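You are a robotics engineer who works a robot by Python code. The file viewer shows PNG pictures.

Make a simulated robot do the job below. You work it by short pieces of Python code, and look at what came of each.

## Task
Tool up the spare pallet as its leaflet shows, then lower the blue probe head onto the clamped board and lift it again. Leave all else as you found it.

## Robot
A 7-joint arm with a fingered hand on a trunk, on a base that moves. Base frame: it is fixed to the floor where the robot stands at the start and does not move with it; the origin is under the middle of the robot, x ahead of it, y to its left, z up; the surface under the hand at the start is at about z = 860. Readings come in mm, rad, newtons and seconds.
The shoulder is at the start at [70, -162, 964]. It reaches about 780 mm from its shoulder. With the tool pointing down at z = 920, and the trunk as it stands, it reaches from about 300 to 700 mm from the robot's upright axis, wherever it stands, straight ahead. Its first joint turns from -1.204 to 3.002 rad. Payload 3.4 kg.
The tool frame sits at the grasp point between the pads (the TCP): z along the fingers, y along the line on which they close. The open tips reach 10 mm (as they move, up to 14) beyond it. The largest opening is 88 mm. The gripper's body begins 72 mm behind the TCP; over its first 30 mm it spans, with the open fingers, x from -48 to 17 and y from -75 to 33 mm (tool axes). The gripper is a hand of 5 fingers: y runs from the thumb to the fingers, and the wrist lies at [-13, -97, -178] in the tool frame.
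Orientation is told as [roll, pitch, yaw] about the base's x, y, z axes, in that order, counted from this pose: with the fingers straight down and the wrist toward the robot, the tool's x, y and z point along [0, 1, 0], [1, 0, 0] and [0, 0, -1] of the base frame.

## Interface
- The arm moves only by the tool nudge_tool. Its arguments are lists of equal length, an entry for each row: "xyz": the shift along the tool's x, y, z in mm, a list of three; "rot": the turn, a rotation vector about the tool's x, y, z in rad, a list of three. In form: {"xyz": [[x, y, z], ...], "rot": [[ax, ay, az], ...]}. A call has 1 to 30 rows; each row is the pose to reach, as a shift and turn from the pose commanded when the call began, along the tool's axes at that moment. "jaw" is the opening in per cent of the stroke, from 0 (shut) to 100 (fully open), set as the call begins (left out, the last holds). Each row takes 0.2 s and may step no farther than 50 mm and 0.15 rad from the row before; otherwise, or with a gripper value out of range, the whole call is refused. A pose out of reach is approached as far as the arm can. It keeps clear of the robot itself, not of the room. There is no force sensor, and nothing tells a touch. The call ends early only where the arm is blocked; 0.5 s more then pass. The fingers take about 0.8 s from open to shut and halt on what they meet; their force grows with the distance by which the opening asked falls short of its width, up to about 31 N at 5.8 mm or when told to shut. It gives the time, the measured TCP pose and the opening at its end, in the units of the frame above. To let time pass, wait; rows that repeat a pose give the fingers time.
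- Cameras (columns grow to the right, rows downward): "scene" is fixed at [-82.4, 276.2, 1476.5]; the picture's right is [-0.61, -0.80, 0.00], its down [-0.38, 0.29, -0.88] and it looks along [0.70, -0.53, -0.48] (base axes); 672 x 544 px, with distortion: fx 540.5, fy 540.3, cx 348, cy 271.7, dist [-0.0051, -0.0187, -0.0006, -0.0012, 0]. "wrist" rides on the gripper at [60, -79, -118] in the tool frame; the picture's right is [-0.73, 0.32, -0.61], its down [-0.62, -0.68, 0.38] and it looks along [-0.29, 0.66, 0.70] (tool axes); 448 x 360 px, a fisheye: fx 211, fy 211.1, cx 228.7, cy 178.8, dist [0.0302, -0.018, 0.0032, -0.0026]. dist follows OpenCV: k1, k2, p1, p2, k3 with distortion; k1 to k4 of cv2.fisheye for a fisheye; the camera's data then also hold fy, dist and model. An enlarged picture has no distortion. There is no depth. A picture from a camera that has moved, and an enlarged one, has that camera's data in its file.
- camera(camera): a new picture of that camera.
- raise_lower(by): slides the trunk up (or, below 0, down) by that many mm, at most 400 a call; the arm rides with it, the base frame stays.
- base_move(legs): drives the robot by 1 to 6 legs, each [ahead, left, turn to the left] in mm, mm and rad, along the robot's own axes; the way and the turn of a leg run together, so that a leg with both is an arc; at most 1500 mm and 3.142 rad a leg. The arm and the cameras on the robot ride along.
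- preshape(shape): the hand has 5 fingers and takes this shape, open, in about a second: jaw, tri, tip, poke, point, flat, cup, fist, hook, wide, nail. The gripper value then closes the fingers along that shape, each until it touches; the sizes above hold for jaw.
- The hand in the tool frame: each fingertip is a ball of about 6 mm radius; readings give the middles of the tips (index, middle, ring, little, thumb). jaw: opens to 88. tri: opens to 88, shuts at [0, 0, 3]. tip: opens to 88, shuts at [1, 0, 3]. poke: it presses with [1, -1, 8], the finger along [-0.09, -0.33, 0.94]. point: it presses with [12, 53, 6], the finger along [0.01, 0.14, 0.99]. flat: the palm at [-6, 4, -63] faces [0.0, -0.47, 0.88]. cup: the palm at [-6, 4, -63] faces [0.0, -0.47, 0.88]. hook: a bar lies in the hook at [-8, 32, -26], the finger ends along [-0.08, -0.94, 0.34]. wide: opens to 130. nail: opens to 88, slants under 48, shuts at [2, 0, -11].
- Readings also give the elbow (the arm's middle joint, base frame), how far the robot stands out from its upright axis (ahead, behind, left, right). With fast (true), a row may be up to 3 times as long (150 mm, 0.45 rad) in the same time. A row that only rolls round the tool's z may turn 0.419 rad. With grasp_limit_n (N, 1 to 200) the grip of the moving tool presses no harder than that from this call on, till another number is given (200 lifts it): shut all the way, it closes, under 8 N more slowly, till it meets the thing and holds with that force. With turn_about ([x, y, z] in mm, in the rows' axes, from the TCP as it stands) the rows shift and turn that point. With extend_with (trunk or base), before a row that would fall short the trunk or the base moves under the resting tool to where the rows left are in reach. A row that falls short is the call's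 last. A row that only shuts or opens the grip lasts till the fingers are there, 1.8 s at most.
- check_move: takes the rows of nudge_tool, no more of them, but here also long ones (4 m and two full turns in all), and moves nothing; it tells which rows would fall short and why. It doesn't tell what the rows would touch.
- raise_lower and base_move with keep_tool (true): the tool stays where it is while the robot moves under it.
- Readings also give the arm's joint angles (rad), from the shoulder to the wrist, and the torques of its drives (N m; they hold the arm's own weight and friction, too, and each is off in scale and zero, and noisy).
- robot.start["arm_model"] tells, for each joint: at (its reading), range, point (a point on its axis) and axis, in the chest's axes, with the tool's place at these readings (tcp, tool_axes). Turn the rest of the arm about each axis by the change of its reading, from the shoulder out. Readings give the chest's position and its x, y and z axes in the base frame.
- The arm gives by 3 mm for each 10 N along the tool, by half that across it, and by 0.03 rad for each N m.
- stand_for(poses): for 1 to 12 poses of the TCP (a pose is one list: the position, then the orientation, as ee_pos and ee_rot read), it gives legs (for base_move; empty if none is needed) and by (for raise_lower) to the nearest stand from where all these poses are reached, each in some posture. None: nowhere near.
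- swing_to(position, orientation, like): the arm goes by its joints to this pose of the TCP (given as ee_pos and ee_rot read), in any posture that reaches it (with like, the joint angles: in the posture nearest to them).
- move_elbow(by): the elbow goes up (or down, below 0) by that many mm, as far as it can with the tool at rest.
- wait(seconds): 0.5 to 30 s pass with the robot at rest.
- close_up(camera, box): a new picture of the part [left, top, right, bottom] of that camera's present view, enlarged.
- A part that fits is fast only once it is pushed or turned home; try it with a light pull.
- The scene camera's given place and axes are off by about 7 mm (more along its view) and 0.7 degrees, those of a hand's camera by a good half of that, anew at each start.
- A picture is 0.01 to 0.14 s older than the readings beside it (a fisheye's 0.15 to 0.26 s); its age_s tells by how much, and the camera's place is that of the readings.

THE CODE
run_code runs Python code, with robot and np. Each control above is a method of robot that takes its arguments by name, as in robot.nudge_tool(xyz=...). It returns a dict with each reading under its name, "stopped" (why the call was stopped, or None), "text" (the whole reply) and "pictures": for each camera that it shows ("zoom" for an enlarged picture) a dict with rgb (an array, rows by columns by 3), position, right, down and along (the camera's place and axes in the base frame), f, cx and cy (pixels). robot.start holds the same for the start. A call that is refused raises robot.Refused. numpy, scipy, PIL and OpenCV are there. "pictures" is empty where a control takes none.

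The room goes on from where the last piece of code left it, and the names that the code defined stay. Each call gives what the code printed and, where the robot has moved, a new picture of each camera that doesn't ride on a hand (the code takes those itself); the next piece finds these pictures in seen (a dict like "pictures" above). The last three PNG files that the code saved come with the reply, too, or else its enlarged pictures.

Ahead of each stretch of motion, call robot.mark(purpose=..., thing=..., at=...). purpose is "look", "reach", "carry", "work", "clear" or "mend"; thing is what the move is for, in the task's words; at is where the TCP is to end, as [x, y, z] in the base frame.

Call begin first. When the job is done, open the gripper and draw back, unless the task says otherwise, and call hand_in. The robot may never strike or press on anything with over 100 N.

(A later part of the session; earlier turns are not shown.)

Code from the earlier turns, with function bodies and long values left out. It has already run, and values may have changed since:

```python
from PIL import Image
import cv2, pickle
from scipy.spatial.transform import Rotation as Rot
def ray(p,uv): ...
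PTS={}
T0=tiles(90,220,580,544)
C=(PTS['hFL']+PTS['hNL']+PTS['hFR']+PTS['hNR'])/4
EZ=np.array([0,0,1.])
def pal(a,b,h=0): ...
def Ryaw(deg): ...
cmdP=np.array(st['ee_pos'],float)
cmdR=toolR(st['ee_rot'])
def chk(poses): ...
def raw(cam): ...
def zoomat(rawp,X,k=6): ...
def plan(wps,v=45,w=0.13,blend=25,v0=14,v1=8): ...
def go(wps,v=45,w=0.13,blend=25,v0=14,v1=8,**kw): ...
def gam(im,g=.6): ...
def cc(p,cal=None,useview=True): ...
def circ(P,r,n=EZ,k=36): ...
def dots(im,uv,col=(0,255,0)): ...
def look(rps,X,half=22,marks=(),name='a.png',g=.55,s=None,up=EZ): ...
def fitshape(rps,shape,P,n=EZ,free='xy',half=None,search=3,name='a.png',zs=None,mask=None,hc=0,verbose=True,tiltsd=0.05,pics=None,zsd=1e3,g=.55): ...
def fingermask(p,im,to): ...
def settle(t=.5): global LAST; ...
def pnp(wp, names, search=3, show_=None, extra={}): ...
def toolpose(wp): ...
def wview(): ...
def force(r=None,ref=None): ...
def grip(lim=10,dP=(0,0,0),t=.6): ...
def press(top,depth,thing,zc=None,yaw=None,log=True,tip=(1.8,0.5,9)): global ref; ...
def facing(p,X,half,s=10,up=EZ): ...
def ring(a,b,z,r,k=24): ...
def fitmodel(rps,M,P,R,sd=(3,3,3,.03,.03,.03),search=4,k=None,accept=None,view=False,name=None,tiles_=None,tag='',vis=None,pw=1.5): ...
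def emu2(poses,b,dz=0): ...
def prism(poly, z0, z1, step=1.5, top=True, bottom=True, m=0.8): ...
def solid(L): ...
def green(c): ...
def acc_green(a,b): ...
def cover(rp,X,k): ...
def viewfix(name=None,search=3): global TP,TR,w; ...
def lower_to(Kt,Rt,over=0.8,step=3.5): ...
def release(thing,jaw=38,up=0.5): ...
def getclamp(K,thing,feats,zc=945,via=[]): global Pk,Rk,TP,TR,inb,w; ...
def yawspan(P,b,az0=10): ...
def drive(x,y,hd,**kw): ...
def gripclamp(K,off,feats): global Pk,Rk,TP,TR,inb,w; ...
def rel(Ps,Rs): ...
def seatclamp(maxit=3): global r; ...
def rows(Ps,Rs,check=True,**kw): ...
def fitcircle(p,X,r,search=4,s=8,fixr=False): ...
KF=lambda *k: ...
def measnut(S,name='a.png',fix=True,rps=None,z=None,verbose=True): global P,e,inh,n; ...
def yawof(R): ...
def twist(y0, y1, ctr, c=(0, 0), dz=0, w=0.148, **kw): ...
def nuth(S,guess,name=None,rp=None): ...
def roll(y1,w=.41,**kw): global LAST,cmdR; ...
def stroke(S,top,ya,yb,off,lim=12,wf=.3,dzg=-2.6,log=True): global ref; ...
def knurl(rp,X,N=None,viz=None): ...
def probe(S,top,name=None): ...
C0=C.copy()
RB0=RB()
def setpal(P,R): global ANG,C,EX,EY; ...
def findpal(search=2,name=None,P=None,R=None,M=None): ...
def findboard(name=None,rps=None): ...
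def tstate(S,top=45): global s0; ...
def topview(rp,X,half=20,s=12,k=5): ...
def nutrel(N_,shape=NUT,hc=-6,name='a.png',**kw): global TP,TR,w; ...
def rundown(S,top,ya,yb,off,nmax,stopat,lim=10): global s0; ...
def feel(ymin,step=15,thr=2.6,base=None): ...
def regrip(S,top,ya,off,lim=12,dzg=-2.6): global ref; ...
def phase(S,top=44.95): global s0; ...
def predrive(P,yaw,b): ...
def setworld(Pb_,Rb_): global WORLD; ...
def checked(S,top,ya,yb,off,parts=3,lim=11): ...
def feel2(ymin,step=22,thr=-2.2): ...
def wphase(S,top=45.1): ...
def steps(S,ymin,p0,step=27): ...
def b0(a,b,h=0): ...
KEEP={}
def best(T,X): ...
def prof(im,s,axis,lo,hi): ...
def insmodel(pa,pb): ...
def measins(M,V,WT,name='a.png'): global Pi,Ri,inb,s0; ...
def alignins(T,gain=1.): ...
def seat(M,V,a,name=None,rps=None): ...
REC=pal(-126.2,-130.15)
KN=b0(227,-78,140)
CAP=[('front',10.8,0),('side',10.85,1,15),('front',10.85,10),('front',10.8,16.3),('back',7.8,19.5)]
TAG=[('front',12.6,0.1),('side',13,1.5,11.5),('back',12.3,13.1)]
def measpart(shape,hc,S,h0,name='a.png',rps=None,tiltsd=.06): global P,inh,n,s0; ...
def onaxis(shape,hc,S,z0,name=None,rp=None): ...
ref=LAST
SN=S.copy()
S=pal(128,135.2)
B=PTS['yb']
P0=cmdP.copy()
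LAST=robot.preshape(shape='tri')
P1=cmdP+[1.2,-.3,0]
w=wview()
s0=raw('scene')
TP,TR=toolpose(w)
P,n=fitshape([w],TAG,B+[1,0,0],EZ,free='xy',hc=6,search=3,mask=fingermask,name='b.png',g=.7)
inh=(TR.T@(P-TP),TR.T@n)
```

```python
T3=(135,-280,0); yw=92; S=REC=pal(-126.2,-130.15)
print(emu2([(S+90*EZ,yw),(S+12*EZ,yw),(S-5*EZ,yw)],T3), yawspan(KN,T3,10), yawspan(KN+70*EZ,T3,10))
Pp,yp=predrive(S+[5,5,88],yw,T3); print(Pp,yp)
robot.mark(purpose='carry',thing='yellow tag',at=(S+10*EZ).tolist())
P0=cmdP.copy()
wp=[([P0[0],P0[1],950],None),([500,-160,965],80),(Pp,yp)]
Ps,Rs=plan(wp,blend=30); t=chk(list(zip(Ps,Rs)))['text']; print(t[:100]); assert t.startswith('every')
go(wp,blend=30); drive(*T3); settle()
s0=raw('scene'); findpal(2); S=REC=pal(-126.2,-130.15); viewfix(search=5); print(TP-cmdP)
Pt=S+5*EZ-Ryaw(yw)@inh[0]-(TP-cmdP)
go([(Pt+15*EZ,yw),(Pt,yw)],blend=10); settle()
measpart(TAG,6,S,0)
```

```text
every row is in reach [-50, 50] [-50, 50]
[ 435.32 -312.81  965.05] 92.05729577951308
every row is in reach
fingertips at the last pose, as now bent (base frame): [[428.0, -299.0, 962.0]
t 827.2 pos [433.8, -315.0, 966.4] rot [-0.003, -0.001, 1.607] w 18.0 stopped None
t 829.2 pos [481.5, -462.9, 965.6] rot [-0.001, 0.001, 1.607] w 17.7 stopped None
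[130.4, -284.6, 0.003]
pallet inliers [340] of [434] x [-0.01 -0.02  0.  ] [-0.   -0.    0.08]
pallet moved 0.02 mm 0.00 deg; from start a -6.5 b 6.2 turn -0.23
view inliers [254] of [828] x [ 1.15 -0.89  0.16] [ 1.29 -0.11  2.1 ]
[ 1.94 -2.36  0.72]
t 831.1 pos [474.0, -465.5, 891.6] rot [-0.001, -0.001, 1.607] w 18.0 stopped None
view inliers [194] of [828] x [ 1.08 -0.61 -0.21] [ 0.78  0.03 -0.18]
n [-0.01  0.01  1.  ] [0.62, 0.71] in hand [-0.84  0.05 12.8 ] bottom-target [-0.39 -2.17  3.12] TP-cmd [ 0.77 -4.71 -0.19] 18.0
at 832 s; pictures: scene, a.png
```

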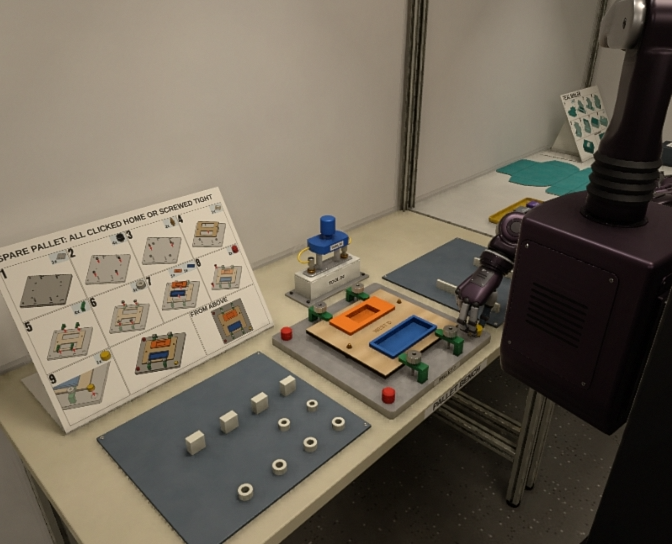

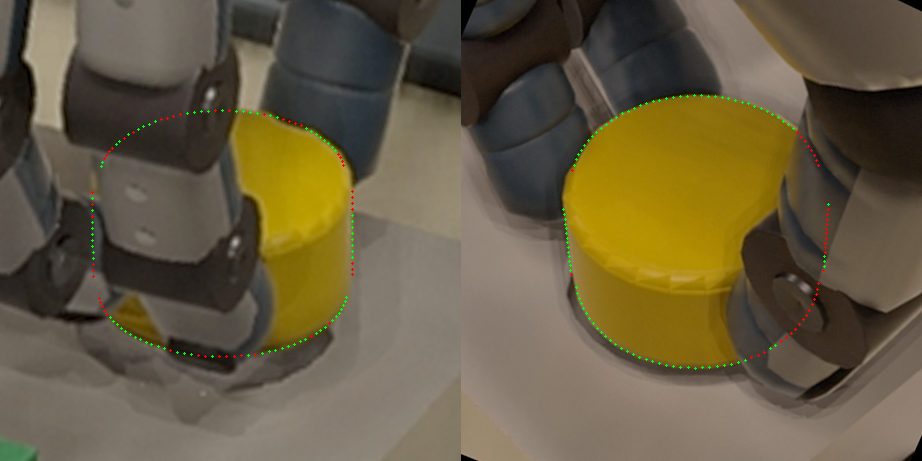

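```python
Pn=cmdP+[.4,2.1,-1.9]
rows([Pn+.7*EZ,Pn],[cmdR]*2,check=False); settle(); measpart(TAG,6,S,0)
look([s0,w],S+3*EZ,22,[circ(S,13.2)],'b.png');
```

```text
view inliers [188] of [828] x [ 1.   -0.81  1.38] [ 1.66 -0.71  0.52]
n [-0.    0.02  1.  ] [0.53, 0.71] in hand [-0.37  0.12 12.96] bottom-target [-0.1   0.91  1.66] TP-cmd [ 1.12 -3.78  0.41] 17.7
at 833 s; pictures: scene, a.png, b.png
```

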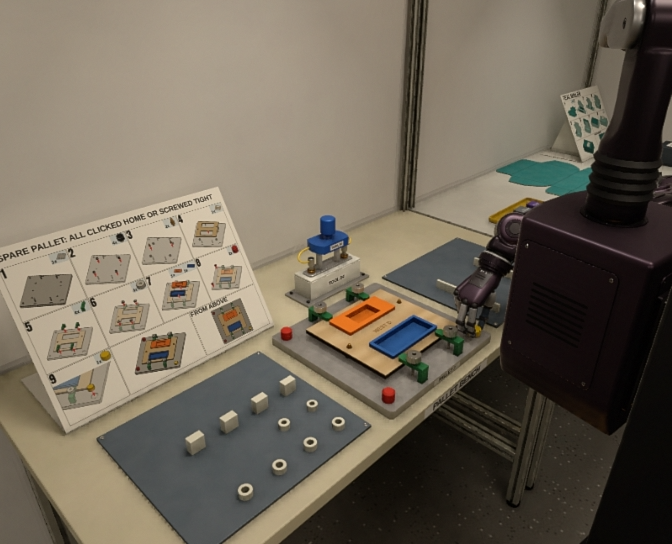

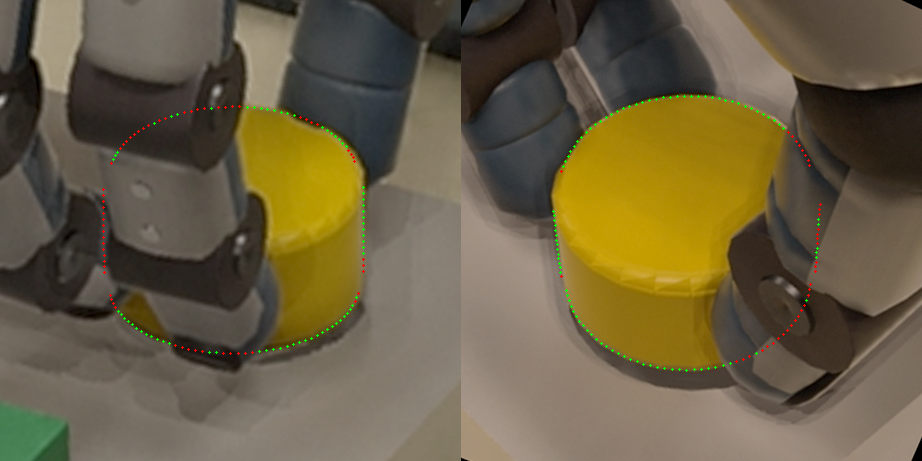

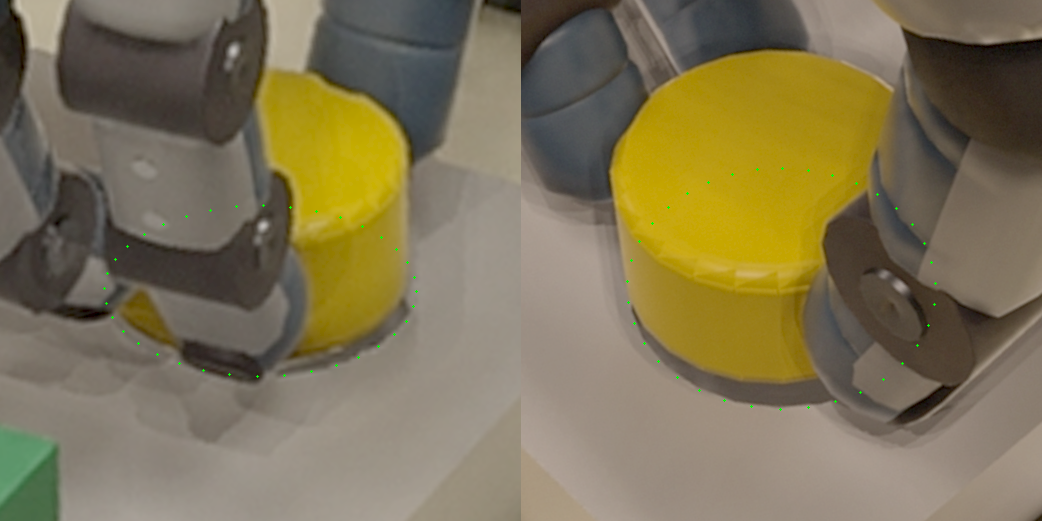

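```python
Pn=cmdP+[.1,-.75,0]; ref=LAST
rows([Pn-z*EZ for z in(.5,1.6,2.8,4.2)],[cmdR]*4,check=False); settle(); measpart(TAG,6,S,0); print(force(ref=ref))
look([s0,w],S+3*EZ,22,[circ(S,13.2)],'b.png');
```

```text
view inliers [192] of [828] x [ 2.91 -1.03  0.57] [ 0.14 -0.08  0.88]
n [0.02 0.04 1.  ] [0.38, 0.69] in hand [-0.33 -0.6  12.28] bottom-target [ 0.27  0.18 -1.92] TP-cmd [ 1.38 -3.05  0.34] 18.3
[ 0.36  0.54 -0.81]
at 835 s; pictures: scene, a.png, b.png
```

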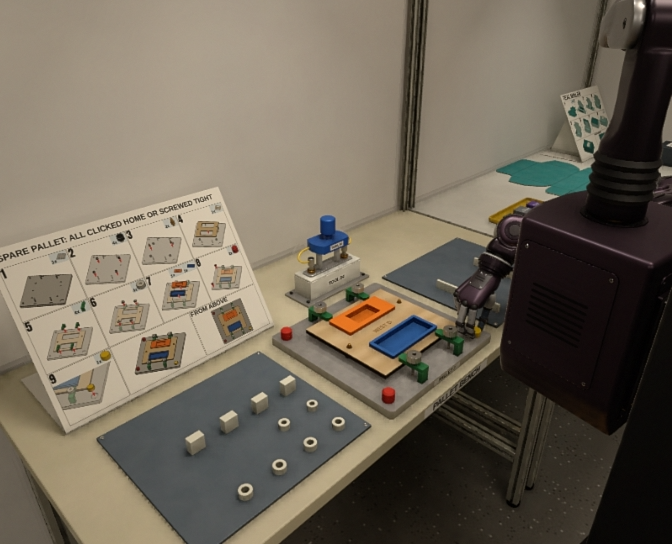

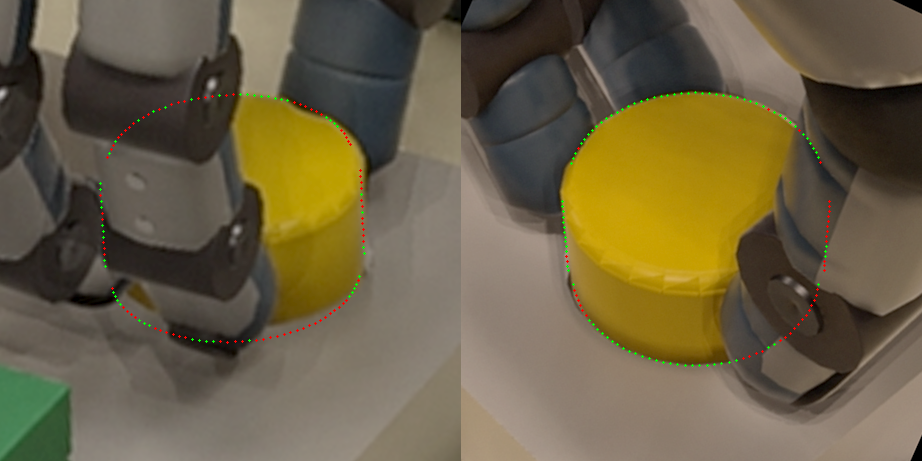

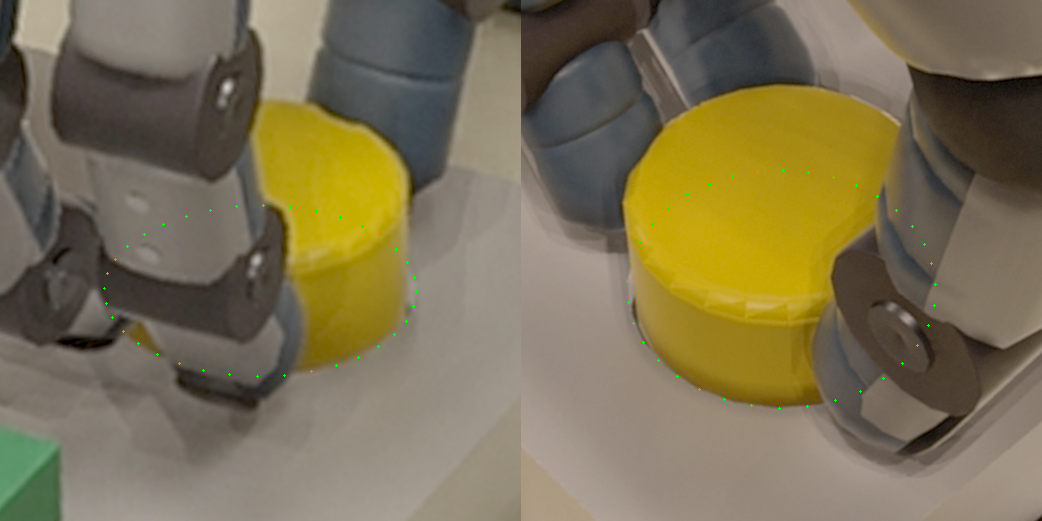

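```python
release('yellow tag',jaw=42,up=1.5)
P0=cmdP.copy(); rows([P0+8*EZ,P0+20*EZ,P0+30*EZ],[cmdR]*3,check=False)
LAST=robot.preshape(shape='poke'); settle(); ref=LAST
TAGT=[('back',12.3,13.1),('front',12.95,11.9),('side',13,6.5,11.5)]
s0=raw('scene'); viewfix(search=4); print(TP-cmdP)
P,n=fitshape([s0,w],TAGT,S-3*EZ,EZ,free='xyzt',hc=9,mask=fingermask,search=2.5,name='a.png',g=.7,tiltsd=.05); print(P-S,n,fitshape.q, onaxis(TAGT,9,S,(P-S)[2]))
```

```text
view inliers [229] of [828] x [ 1.76 -3.8   0.8 ] [-0.56 -2.37  4.67]
[ 2.68 -4.83  0.36]
[ 1.13  1.08 -3.51] [-0.01 -0.01  1.  ] [0.73, 0.63] (-3.7, array([0.89, 0.67]), [0.68])
at 839 s; pictures: scene, a.png
```

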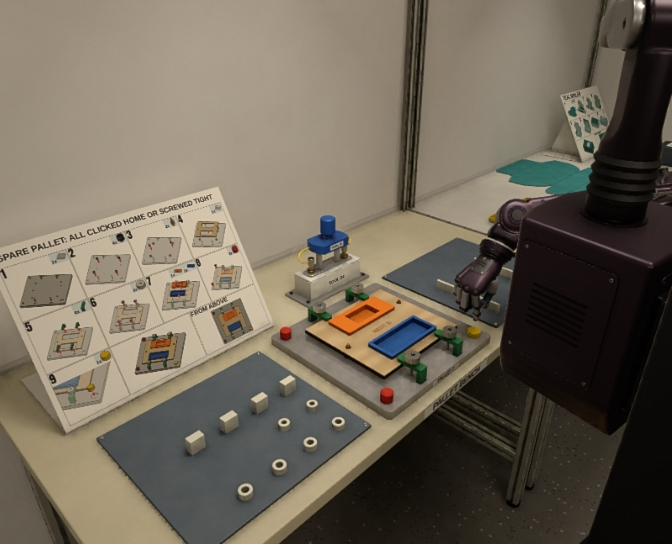

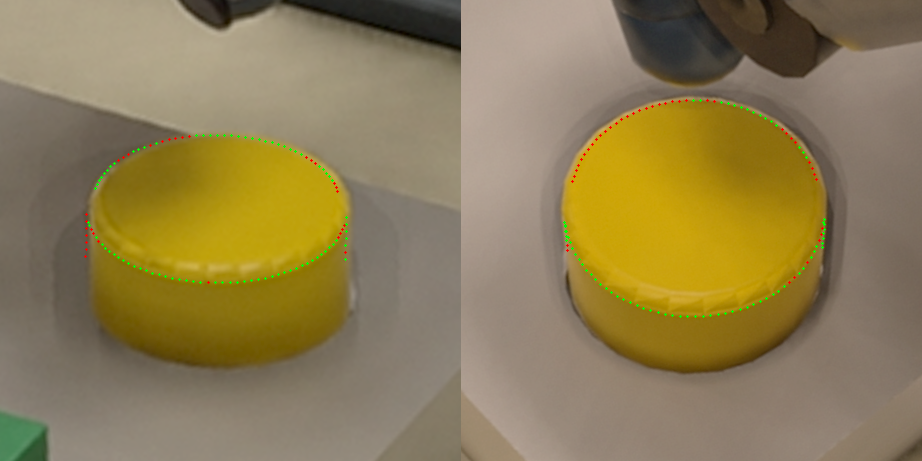

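```python
findpal(4); findpal(2); S=REC=pal(-126.2,-130.15); viewfix(search=3); print(TP-cmdP)
P,n=fitshape([s0,w],TAGT,S-3.5*EZ,EZ,free='xyzt',hc=9,mask=fingermask,search=2,name=None,g=.7,tiltsd=.05); print(P-S,n,fitshape.q, onaxis(TAGT,9,S,(P-S)[2]))
OFF=-(TP-cmdP); print(OFF)
r=press(P+13.1*EZ,19,'yellow tag',yaw=92); print(force(ref=ref))
settle(); s0=raw('scene'); w=wview(); print(onaxis(TAGT,9,S,-4,'b.png')); look([s0,w],S+6*EZ,28,[],'a.png'); findpal(2)
```

```text
pallet inliers [321] of [434] x [-0.01  1.85  0.  ] [-0.   -0.   -7.31]
pallet moved 1.85 mm -0.42 deg; from start a -6.2 b 8.0 turn -0.65
pallet inliers [323] of [434] x [0.01 0.01 0.  ] [-0.    0.    0.17]
pallet moved 0.01 mm 0.01 deg; from start a -6.2 b 8.0 turn -0.64
view inliers [227] of [828] x [ 0.62 -1.01  0.64] [ 0.06 -1.36 -0.62]
[ 1.86 -2.26  0.19]
[ 0.83  0.34 -2.11] [-0.01 -0.01  1.  ] [0.74, 0.73] (-1.95, array([0.51, 0.38]), [0.75])
[-1.86  2.26 -0.19]
yellow tag t 840.9 off [ 1.83  5.22 15.45] [3.3, -4.9, -0.7] [-3.58, 6.19, -5.33, -5.65, -3.04, -2.75, -0.33]
[ -1.97  -8.38 -35.84]
(-3.24, array([0.01, 0.  ]), [0.6])
pallet inliers [312] of [434] x [-0.01 -0.    0.  ] [-0.    0.   -0.03]
pallet moved 0.01 mm -0.00 deg; from start a -6.2 b 8.0 turn -0.64
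at 841 s; pictures: scene, b.png, a.png
```

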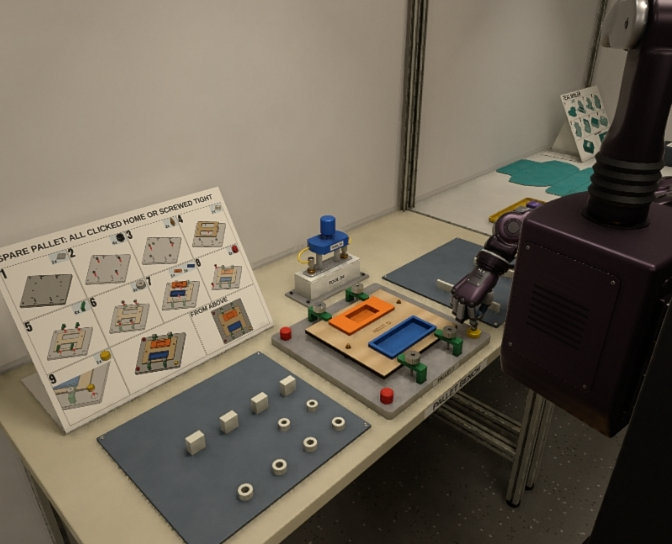

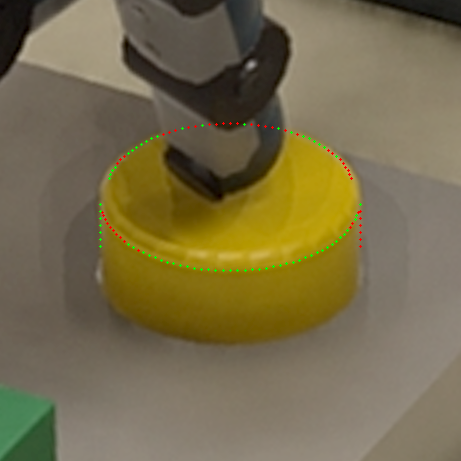

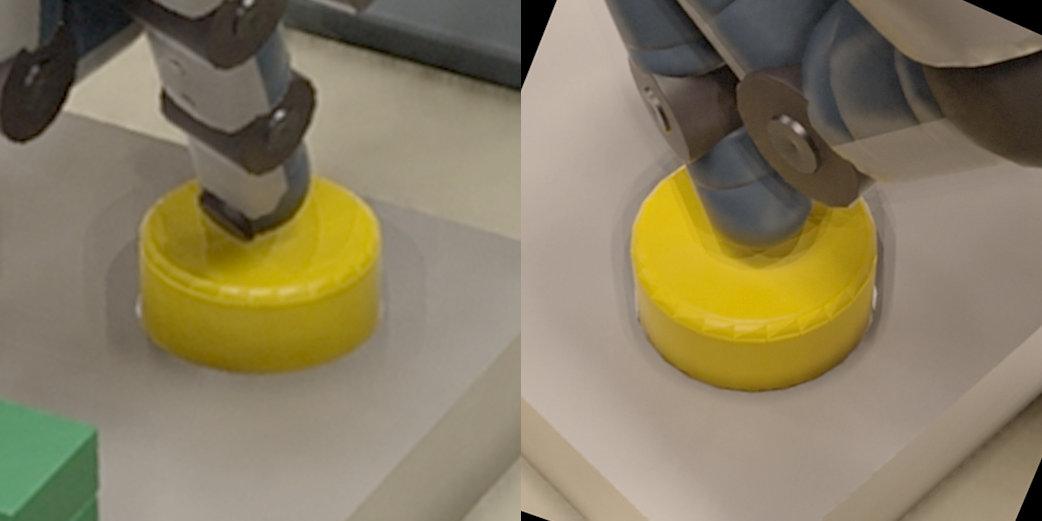

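```python
X=b0(-126.2,-130.15); p=best(T0,X)
im,to,back=facing(p,X,18,16); im=gam(im,.6)
dots(im,to(circ(X,13.2)),(0,255,0)); dots(im,to(circ(X-3.2*EZ,13.2)),(255,0,255)); Image.fromarray(im).save('a.png')
pz=zoomat(s0,b0(227,-78,75),5); Image.fromarray(gam(cv2.resize(pz['rgb'],None,fx=1.7,fy=1.7,interpolation=cv2.INTER_CUBIC),.7)).save('b.png')
ims=[gam(cv2.resize(q['rgb'],(660,660),interpolation=cv2.INTER_CUBIC),.7) for q in (KEEP['probe1'][2],KEEP['probe3'][0])]
Image.fromarray(np.hstack(ims)).save('c.png')
```

```text
at 841 s; pictures: a.png, b.png, c.png
```

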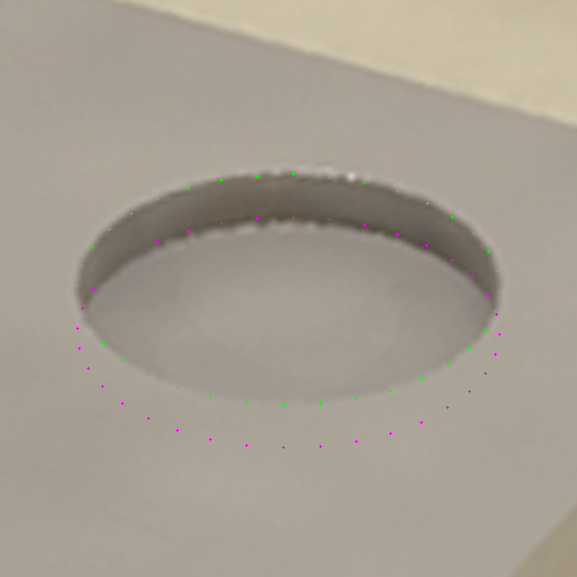

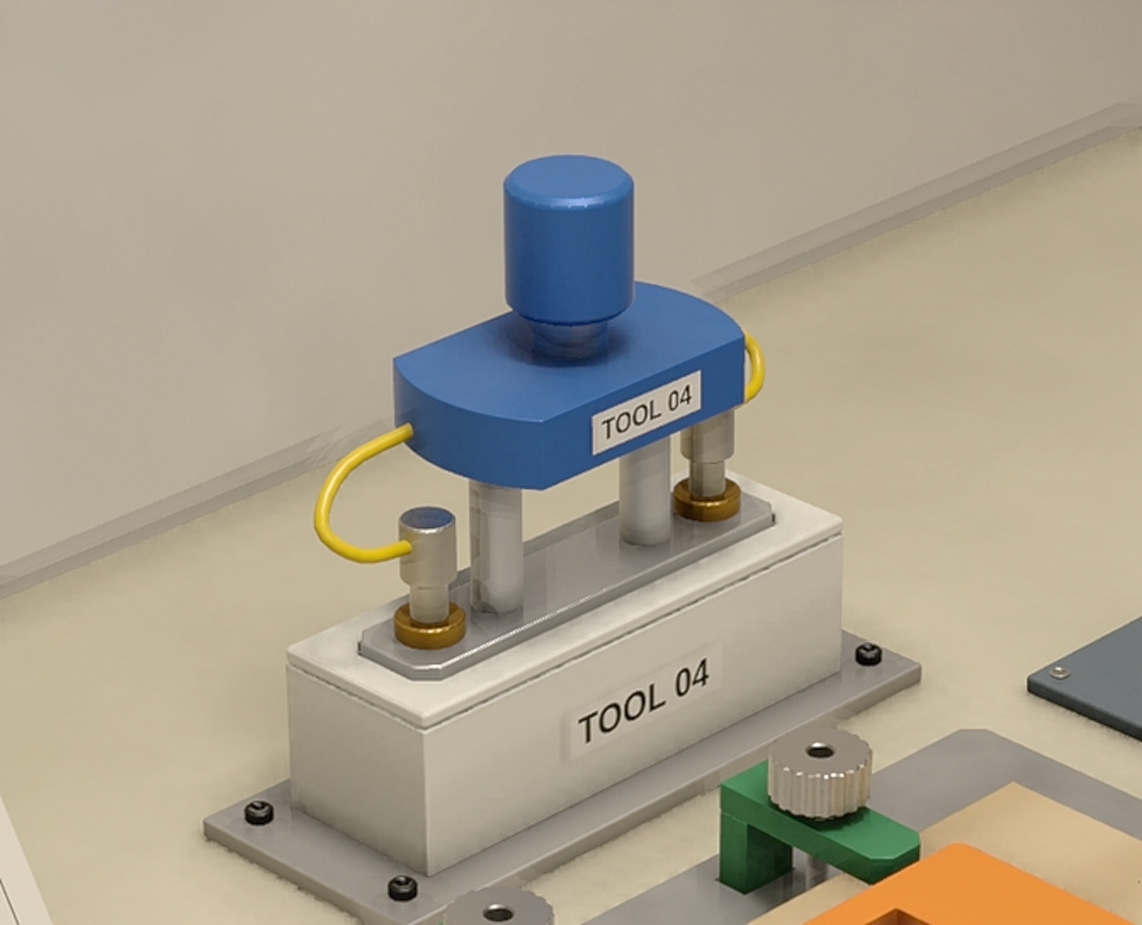

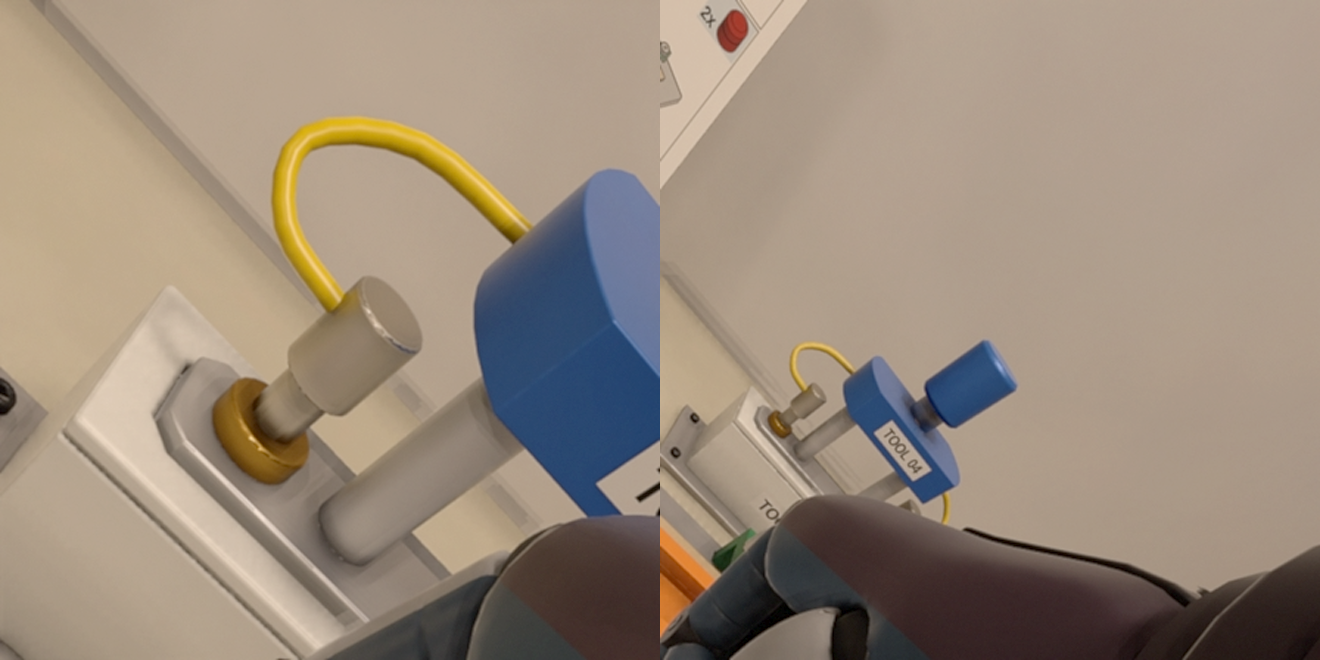

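```python
def tri2(obs):
    A=np.zeros((3,3));bb=np.zeros(3);L=[]
    for p,uv in obs:
        o,d_=ray(cc(p),np.array(uv,float)); d_=d_[0]/np.linalg.norm(d_[0]); M=np.eye(3)-np.outer(d_,d_); A+=M; bb+=M@o; L.append((o,M))
    X=np.linalg.solve(A,bb); return X,[round(float(np.linalg.norm(M@(X-o))),2) for o,M in L]
def tob0(X): return RB0.T@(np.array(X)-C0)
sc=lambda u,v:(pz,((u+.5)/1.7-.5,(v+.5)/1.7-.5))
k3=KEEP['probe3'][0]; k1=KEEP['probe1'][2]; f3=660/k3['rgb'].shape[0]; f1=660/k1['rgb'].shape[0]
w3=lambda u,v:(k3,((u-660+.5)/f3-.5,(v+.5)/f3-.5)); w1=lambda u,v:(k1,((u+.5)/f1-.5,(v+.5)/f1-.5))
for nm,o in dict(knobtop=[sc(569,178),w3(1003,365)],probetopL=[sc(427,519),w1(389,315)],bodyNL_top=[sc(543,422),w1(612,322)],bodyNL_bot=[sc(543,488),w1(494,414)],dockNL=[sc(424,712),w1(63,433)],collarL=[sc(430,617),w1(270,420)]).items():
    X,e_=tri2(o); print(nm,X,tob0(X),e_)
KT=tri2([sc(569,178),w3(1003,365)])[0]
KNOB=[('back',14.5,0),('side',16,-4,-30),('front',15.8,-33.5)]
for rp_,pic in((w,None),): pass
P,n=fitshape([s0,k3,KEEP['probe1'][1]],KNOB,KT,EZ,free='xyz',hc=-17,search=3,name='a.png',g=.7,pics=[pz,KEEP['probe3'][1],KEEP['probe1'][1]]); print(P,tob0(P),fitshape.q)
```

```text
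knobtop [ 829.51 -362.68 1031.64] [230.96 -81.38 154.58] [0.35, 0.35]
probetopL [ 819.74 -309.78  951.99] [230.11 -27.59  74.94] [0.16, 0.16]
bodyNL_top [ 794.24 -329.02  984.27] [201.77 -42.33 107.22] [0.01, 0.01]
bodyNL_bot [ 795.16 -329.38  964.86] [202.61 -42.84  87.81] [0.29, 0.29]
dockNL [ 788.42 -287.95  913.85] [202.84  -0.87  36.79] [2.09, 2.09]
collarL [ 818.99 -309.43  924.28] [229.43 -27.13  47.23] [0.29, 0.29]
[ 828.61 -362.46 1030.37] [230.1  -81.01 153.32] [0.33, 0.43, 0.62]
at 841 s; pictures: a.png
```

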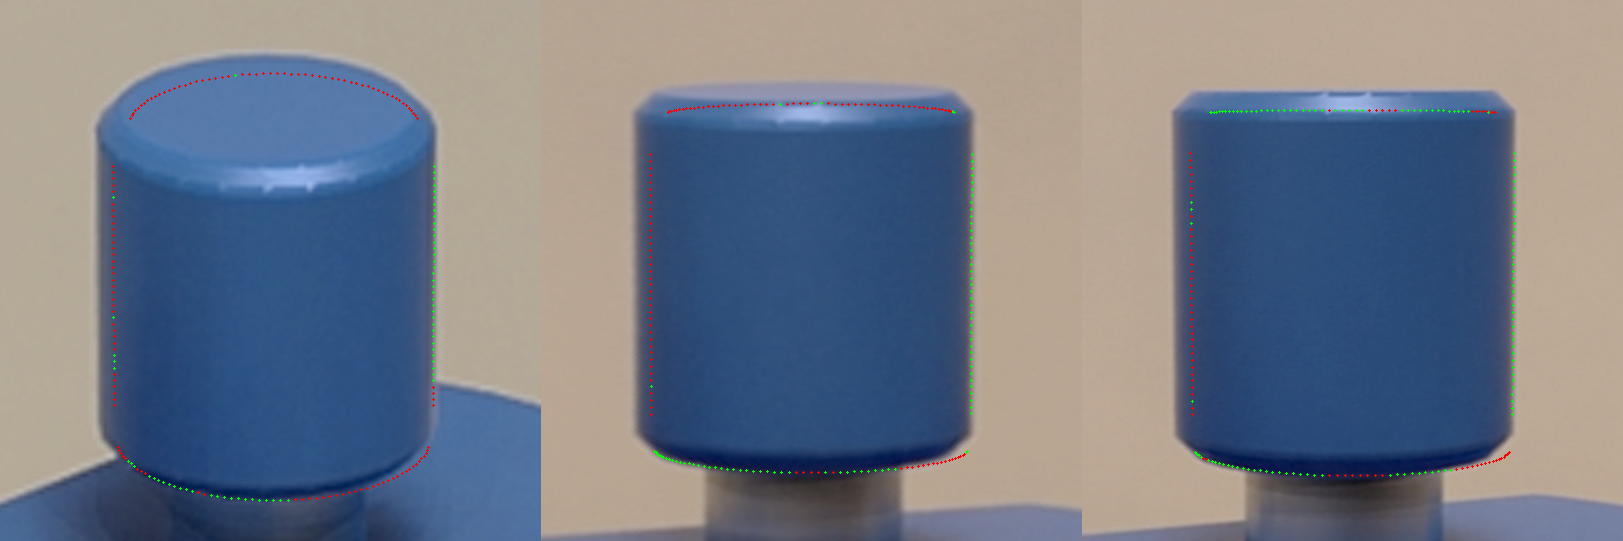

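```python
KNOB=[('back',14.9,0),('side',16.9,-4,-32),('front',16.9,-2.2),('front',16.7,-34.2)]
P,n=fitshape([s0,k3,KEEP['probe1'][1]],KNOB,b0(230.3,-80.3,155.1),EZ,free='xyz',hc=-17,search=2,name=None,g=.7,pics=[pz,KEEP['probe3'][1],KEEP['probe1'][1]]); KT=P; print(KT,tob0(KT),fitshape.q)
KEEP['dock0']=pz
yk=35
print(chk([(cmdP+60*EZ,92),([560,-420,1040],70),(KT+25*EZ,yk),(KT-14*EZ,yk),(KT+50*EZ,yk),(pal(0,0,215),yk-90),(pal(0,0,140),yk-90)])['text'][:150])
robot.mark(purpose='clear',thing='yellow tag',at=(S+80*EZ).tolist())
P0=cmdP.copy(); go([(P0+55*EZ,None),([530,-440,1000],75)],blend=25)
robot.mark(purpose='reach',thing='blue probe head',at=(KT-13*EZ).tolist())
LAST=robot.preshape(shape='tri')
go([(KT+[-90,-10,45],yk+5),(KT+[0,0,36],yk),(KT+22*EZ+[-1,1.5,0],yk)],blend=20,jaw=60); settle()
s0=raw('scene'); print('tag',onaxis(TAGT,9,REC,-3.3)); viewfix(search=4); print(TP-cmdP,np.array(LAST['ee_pos'])-cmdP)
P,n=fitshape([s0,w],KNOB,KT,EZ,free='xyz',hc=-17,search=3,mask=fingermask,name='a.png',g=.7); print(P-KT,fitshape.q,'part-TP',P-TP)
Image.fromarray(cv2.resize(w['rgb'],None,fx=2,fy=2,interpolation=cv2.INTER_CUBIC)).save('c.png')
```

```text
[ 828.78 -361.62 1032.42] [230.41 -80.21 155.36] [0.6, 0.45, 0.59]
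every row is in reach
fingertips at the last pose, as now bent (base frame): [[581.0, -308.0, 1016.0], [573.0, -316.0, 1057.0], [561.0, -321.0, 1064.0
t 843.4 pos [529.7, -440.5, 998.4] rot [0.004, -0.001, 1.314] w 0.0 stopped None
t 847.1 pos [828.1, -361.4, 1052.7] rot [0.005, -0.002, 0.609] w 52.9 stopped None
tag (-3.13, array([0.25, 0.19]), [0.63])
view inliers [127] of [275] x [ 1.5   0.93 -0.37] [ 0.29 -0.52  0.43]
[ 1.98 -1.33 -0.24] [ 0.42 -1.38 -2.22]
[-0.15  0.47  0.87] [0.32, 0.11] part-TP [ -1.13   0.3  -20.9 ]
at 848 s; pictures: scene, a.png, c.png
```

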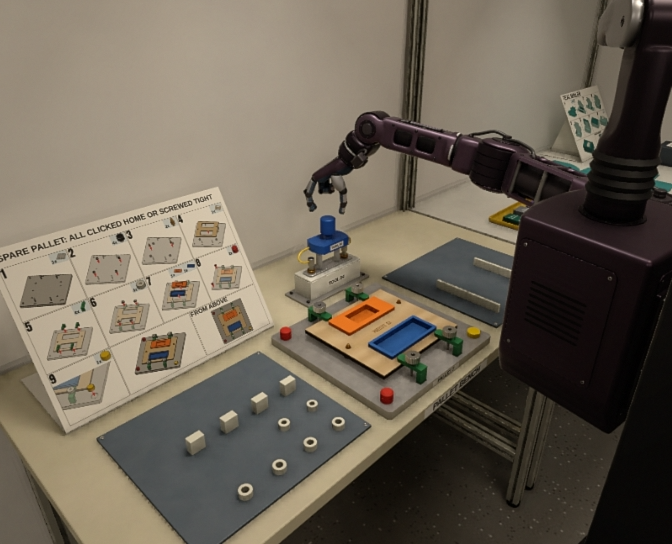

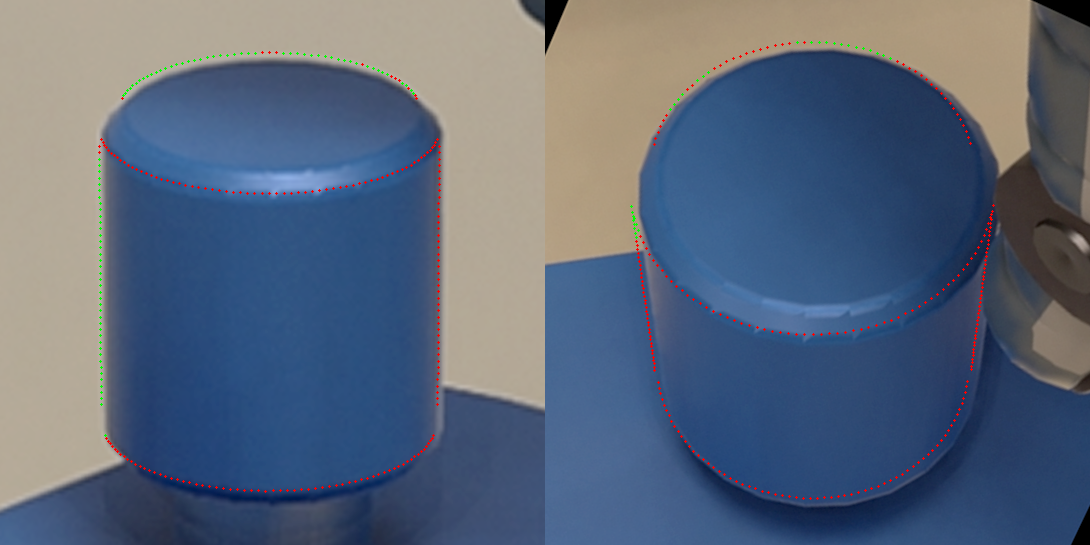

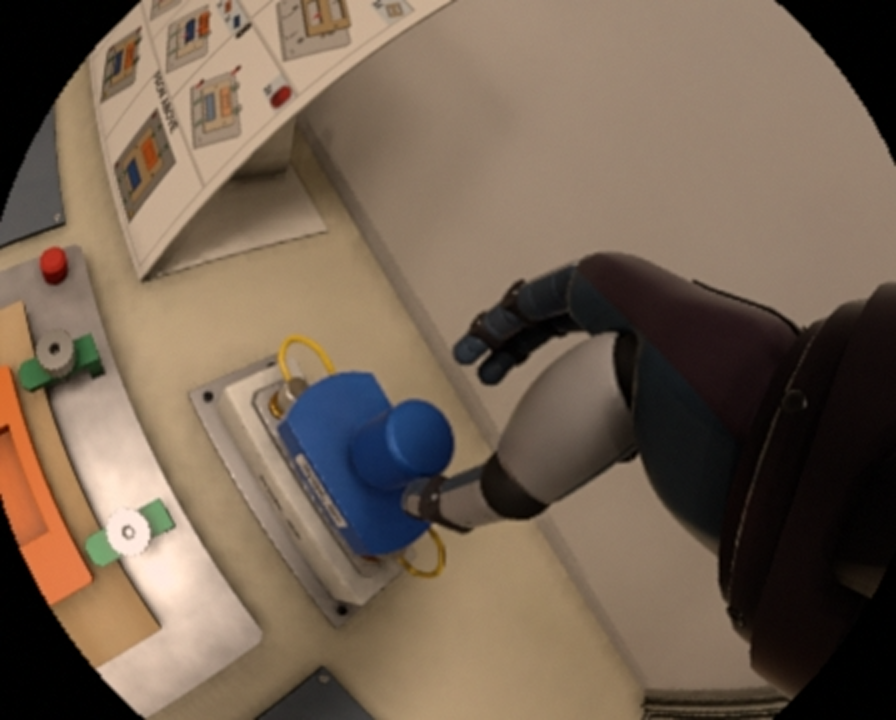

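```python
def headmodel(hw=28.5,Rr=47.5,z1=-48.2,z0=-67.7):
    t0=np.arcsin(hw/Rr); th=np.linspace(-t0,t0,9)
    poly=[(Rr*np.sin(-t),Rr*np.cos(t)) for t in th]+[(Rr*np.sin(t),-Rr*np.cos(t)) for t in th]
    L=prism(poly,z0,z1,step=2.5,m=.8)
    L=[l for l in L if abs(l[1][0][2])<.5 or l[2]@l[3]<.9]
    for sb in(-1,1): L+=[(*s,EZ,EZ) for s in ring(0,sb*52.6,-80.6,7.0,20)]
    return solid(L)
MH,VH=headmodel()
Ph0,Rh0=fitmodel([s0,w],MH,KT,RB0,sd=(2,2,2,.003,.003,.02),search=2,vis=VH,name='a.png',tag='head',k=3); print(Ph0-KT,np.degrees(Rot.from_matrix(RB0.T@Rh0).as_rotvec()))
PhS,RhS=fitmodel([s0],MH,Ph0,Rh0,sd=(2,2,.001,.0001,.0001,.02),search=1.5,vis=VH,name=None,tag='head scene',k=3); print(PhS-Ph0)
KEEP['dock1']=zoomat(s0,b0(227,-78,75),5)
```

```text
head inliers [109, 65] of [284, 284] x [ 0.06 -0.31  0.28] [0.26 0.03 2.07]
[ 0.06 -0.31  0.28] [ 0.01 -0.    0.12]
head scene inliers [111] of [284] x [ 0.11 -0.01 -0.  ] [-0.   -0.   -1.72]
[ 0.11 -0.01 -0.  ]
at 848 s; pictures: a.png
```

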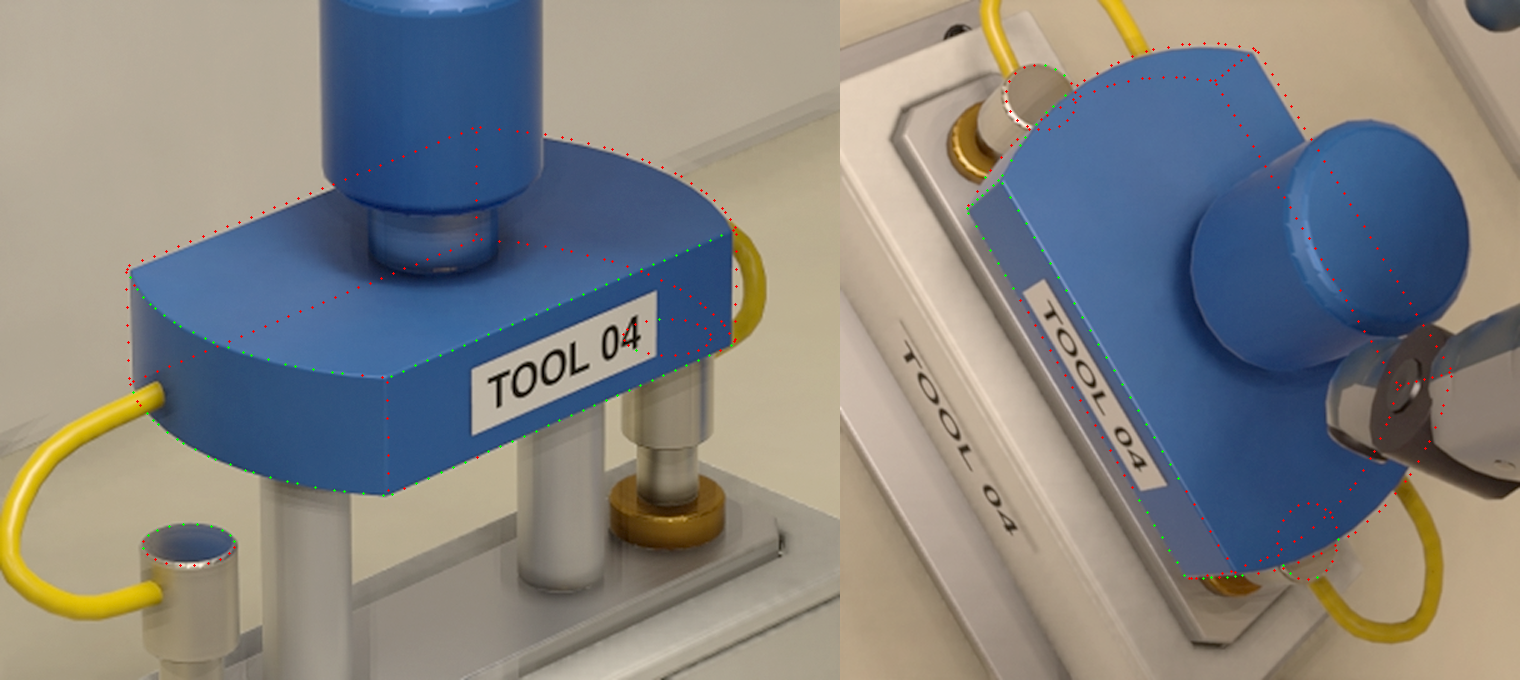

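```python
CVs=None; res_=[]
MH,VH=headmodel(28,47)
Ph0,Rh0=fitmodel([s0,w],MH,KT,RB0,sd=(2,2,2,.003,.003,.02),search=1.5,vis=VH,name='a.png',tag='head',k=3); print(Ph0-KT,np.degrees(Rot.from_matrix(RB0.T@Rh0).as_rotvec()),Ph0-TP)
robot.mark(purpose='reach',thing='blue probe head',at=(KT-13*EZ).tolist())
d_=Ph0-TP; P1=cmdP+[d_[0]*.8,d_[1]*.8,0]; dz=-d_[2]+13.5
rows([P1-z*EZ for z in (8,18,27,dz-2,dz)],[cmdR]*5,check=False)
grip(16,t=.5)
s0=raw('scene'); viewfix(search=4); print(TP-cmdP,TP-Ph0)
Ph,Rh=fitmodel([s0,w],MH,Ph0,Rh0,sd=(2,2,2,.02,.02,.03),search=2,vis=VH,name='b.png',tag='head',k=3); inb=(TR.T@(Ph-TP),TR.T@Rh); print(Ph-Ph0,np.degrees(Rot.from_matrix(Rh0.T@Rh).as_rotvec()),inb[0])
DOCKP,DOCKR=cmdP.copy(),cmdR.copy()
```

```text
head inliers [128, 76] of [252, 252] x [-0.41 -0.02  0.21] [0.47 0.49 3.78]
[-0.41 -0.02  0.21] [0.03 0.02 0.22] [ -1.39  -0.19 -21.55]
grip 24.4 [[8.0, 15.8, 2.8], [-6.9, 18.2, 2.7], [-20.5, -6.0, -50.7], [-30.9, -7.0, -56.3], [1.6, -22.0, 2.3]]
view inliers [135] of [256] x [ 0.6  -0.19  1.34] [ 0.16 -0.54  0.86]
[1.25 0.62 1.81] [ -0.45   1.99 -11.45]
head inliers [111, 88] of [252, 252] x [ 0.17  0.05 -0.04] [ 0.71 -6.41 -5.42]
[ 0.17  0.05 -0.04] [-0.02 -0.37 -0.31] [ -1.89  -0.6  -11.43]
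at 852 s; pictures: scene, a.png, b.png
```

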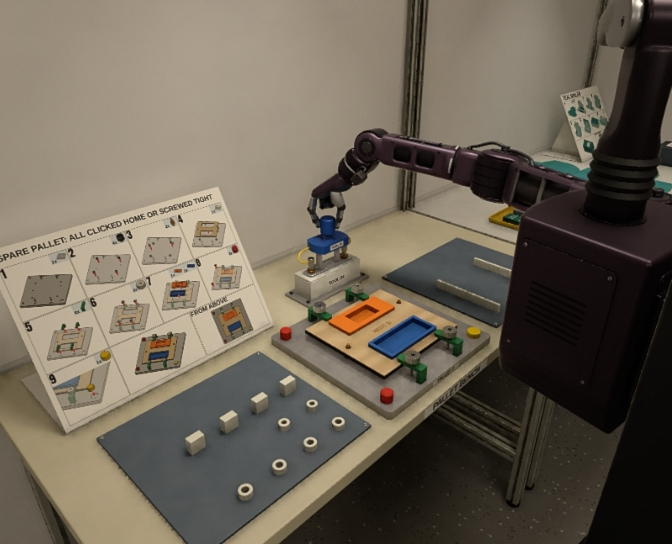

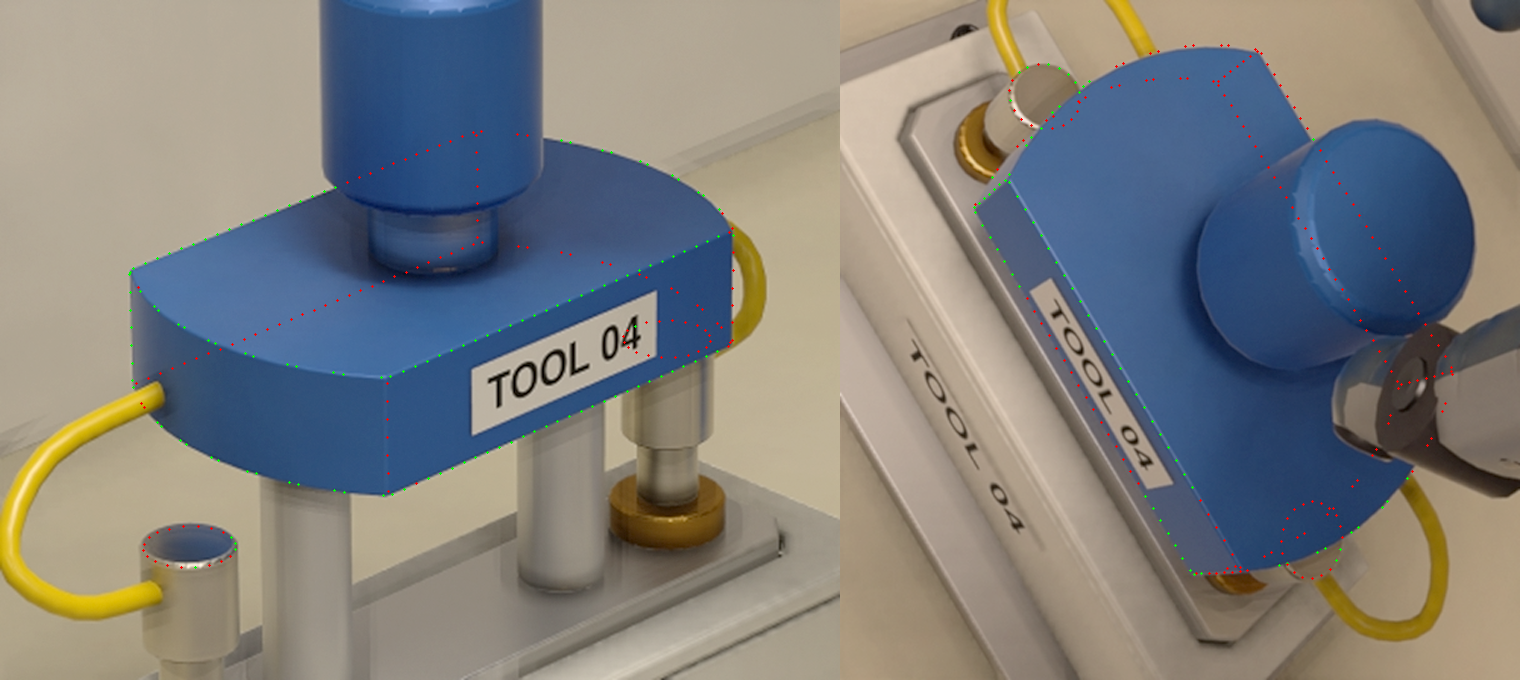

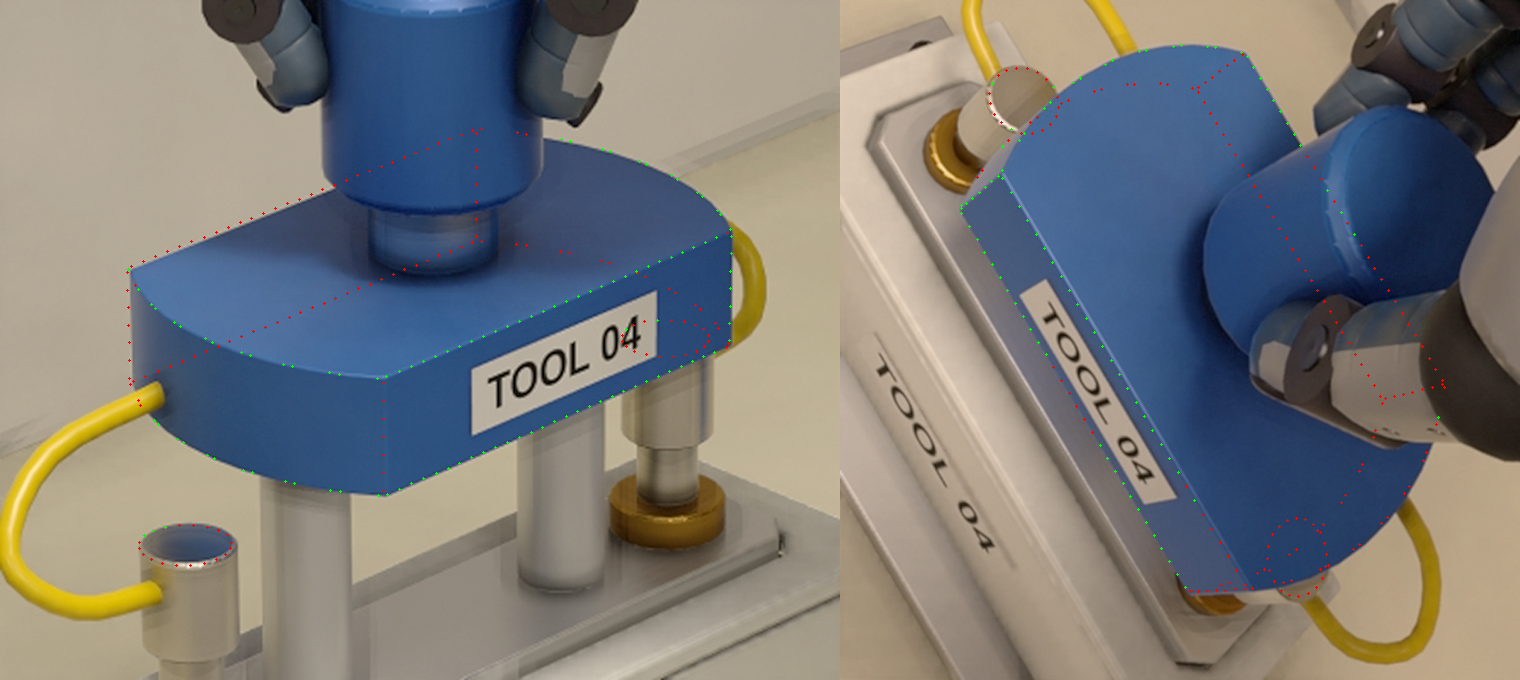

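```python
robot.mark(purpose='carry',thing='blue probe head',at=pal(0,0,165).tolist()); ref=LAST
P1=cmdP+[.5,-1.0,0]
rows([P1+z*EZ for z in (2,6,12,20,30,41,50,56)],[cmdR]*8); settle(.8)
print(LAST['width'],LAST['fingertips'],force(ref=ref),np.array(LAST['ee_pos'])-cmdP)
s0=raw('scene'); viewfix(search=4); print(TP-cmdP)
Ph,Rh=fitmodel([s0,w],MH,TP+TR@inb[0],TR@inb[1],sd=(3,3,3,.05,.05,.05),search=4,vis=VH,name='b.png',tag='head',k=3); inb=(TR.T@(Ph-TP),TR.T@Rh); print(Ph-Ph0,np.degrees(Rot.from_matrix(Rh0.T@Rh).as_rotvec()),inb[0])
pz2=zoomat(s0,b0(227,-78,85),5); Image.fromarray(gam(cv2.resize(pz2['rgb'],None,fx=1.7,fy=1.7,interpolation=cv2.INTER_CUBIC),.7)).save('a.png')
wz=zoomat(w,b0(227,-78,50),3); Image.fromarray(gam(cv2.resize(wz['rgb'],None,fx=2,fy=2,interpolation=cv2.INTER_CUBIC),.7)).save('c.png')
```

```text
22.5 [[8.9, 15.4, 4.5], [-6.4, 18.2, 2.9], [-22.0, -4.3, -54.3], [-31.6, -4.7, -60.0], [0.4, -21.4, 2.2]] [-0.4   0.29  4.68] [ 1.33 -0.03 -0.77]
view inliers [147] of [286] x [ 1.8   0.13 -0.25] [ 0.01 -0.51  0.73]
[ 3.01 -0.08 -1.01]
head inliers [137, 65] of [252, 252] x [-0.27 -0.28  1.31] [-1.83 14.86 28.  ]
[ 2.16 -1.94 54.45] [0.07 0.56 1.35] [ -1.95  -0.99 -12.74]
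at 855 s; pictures: scene, b.png, a.png, c.png
```

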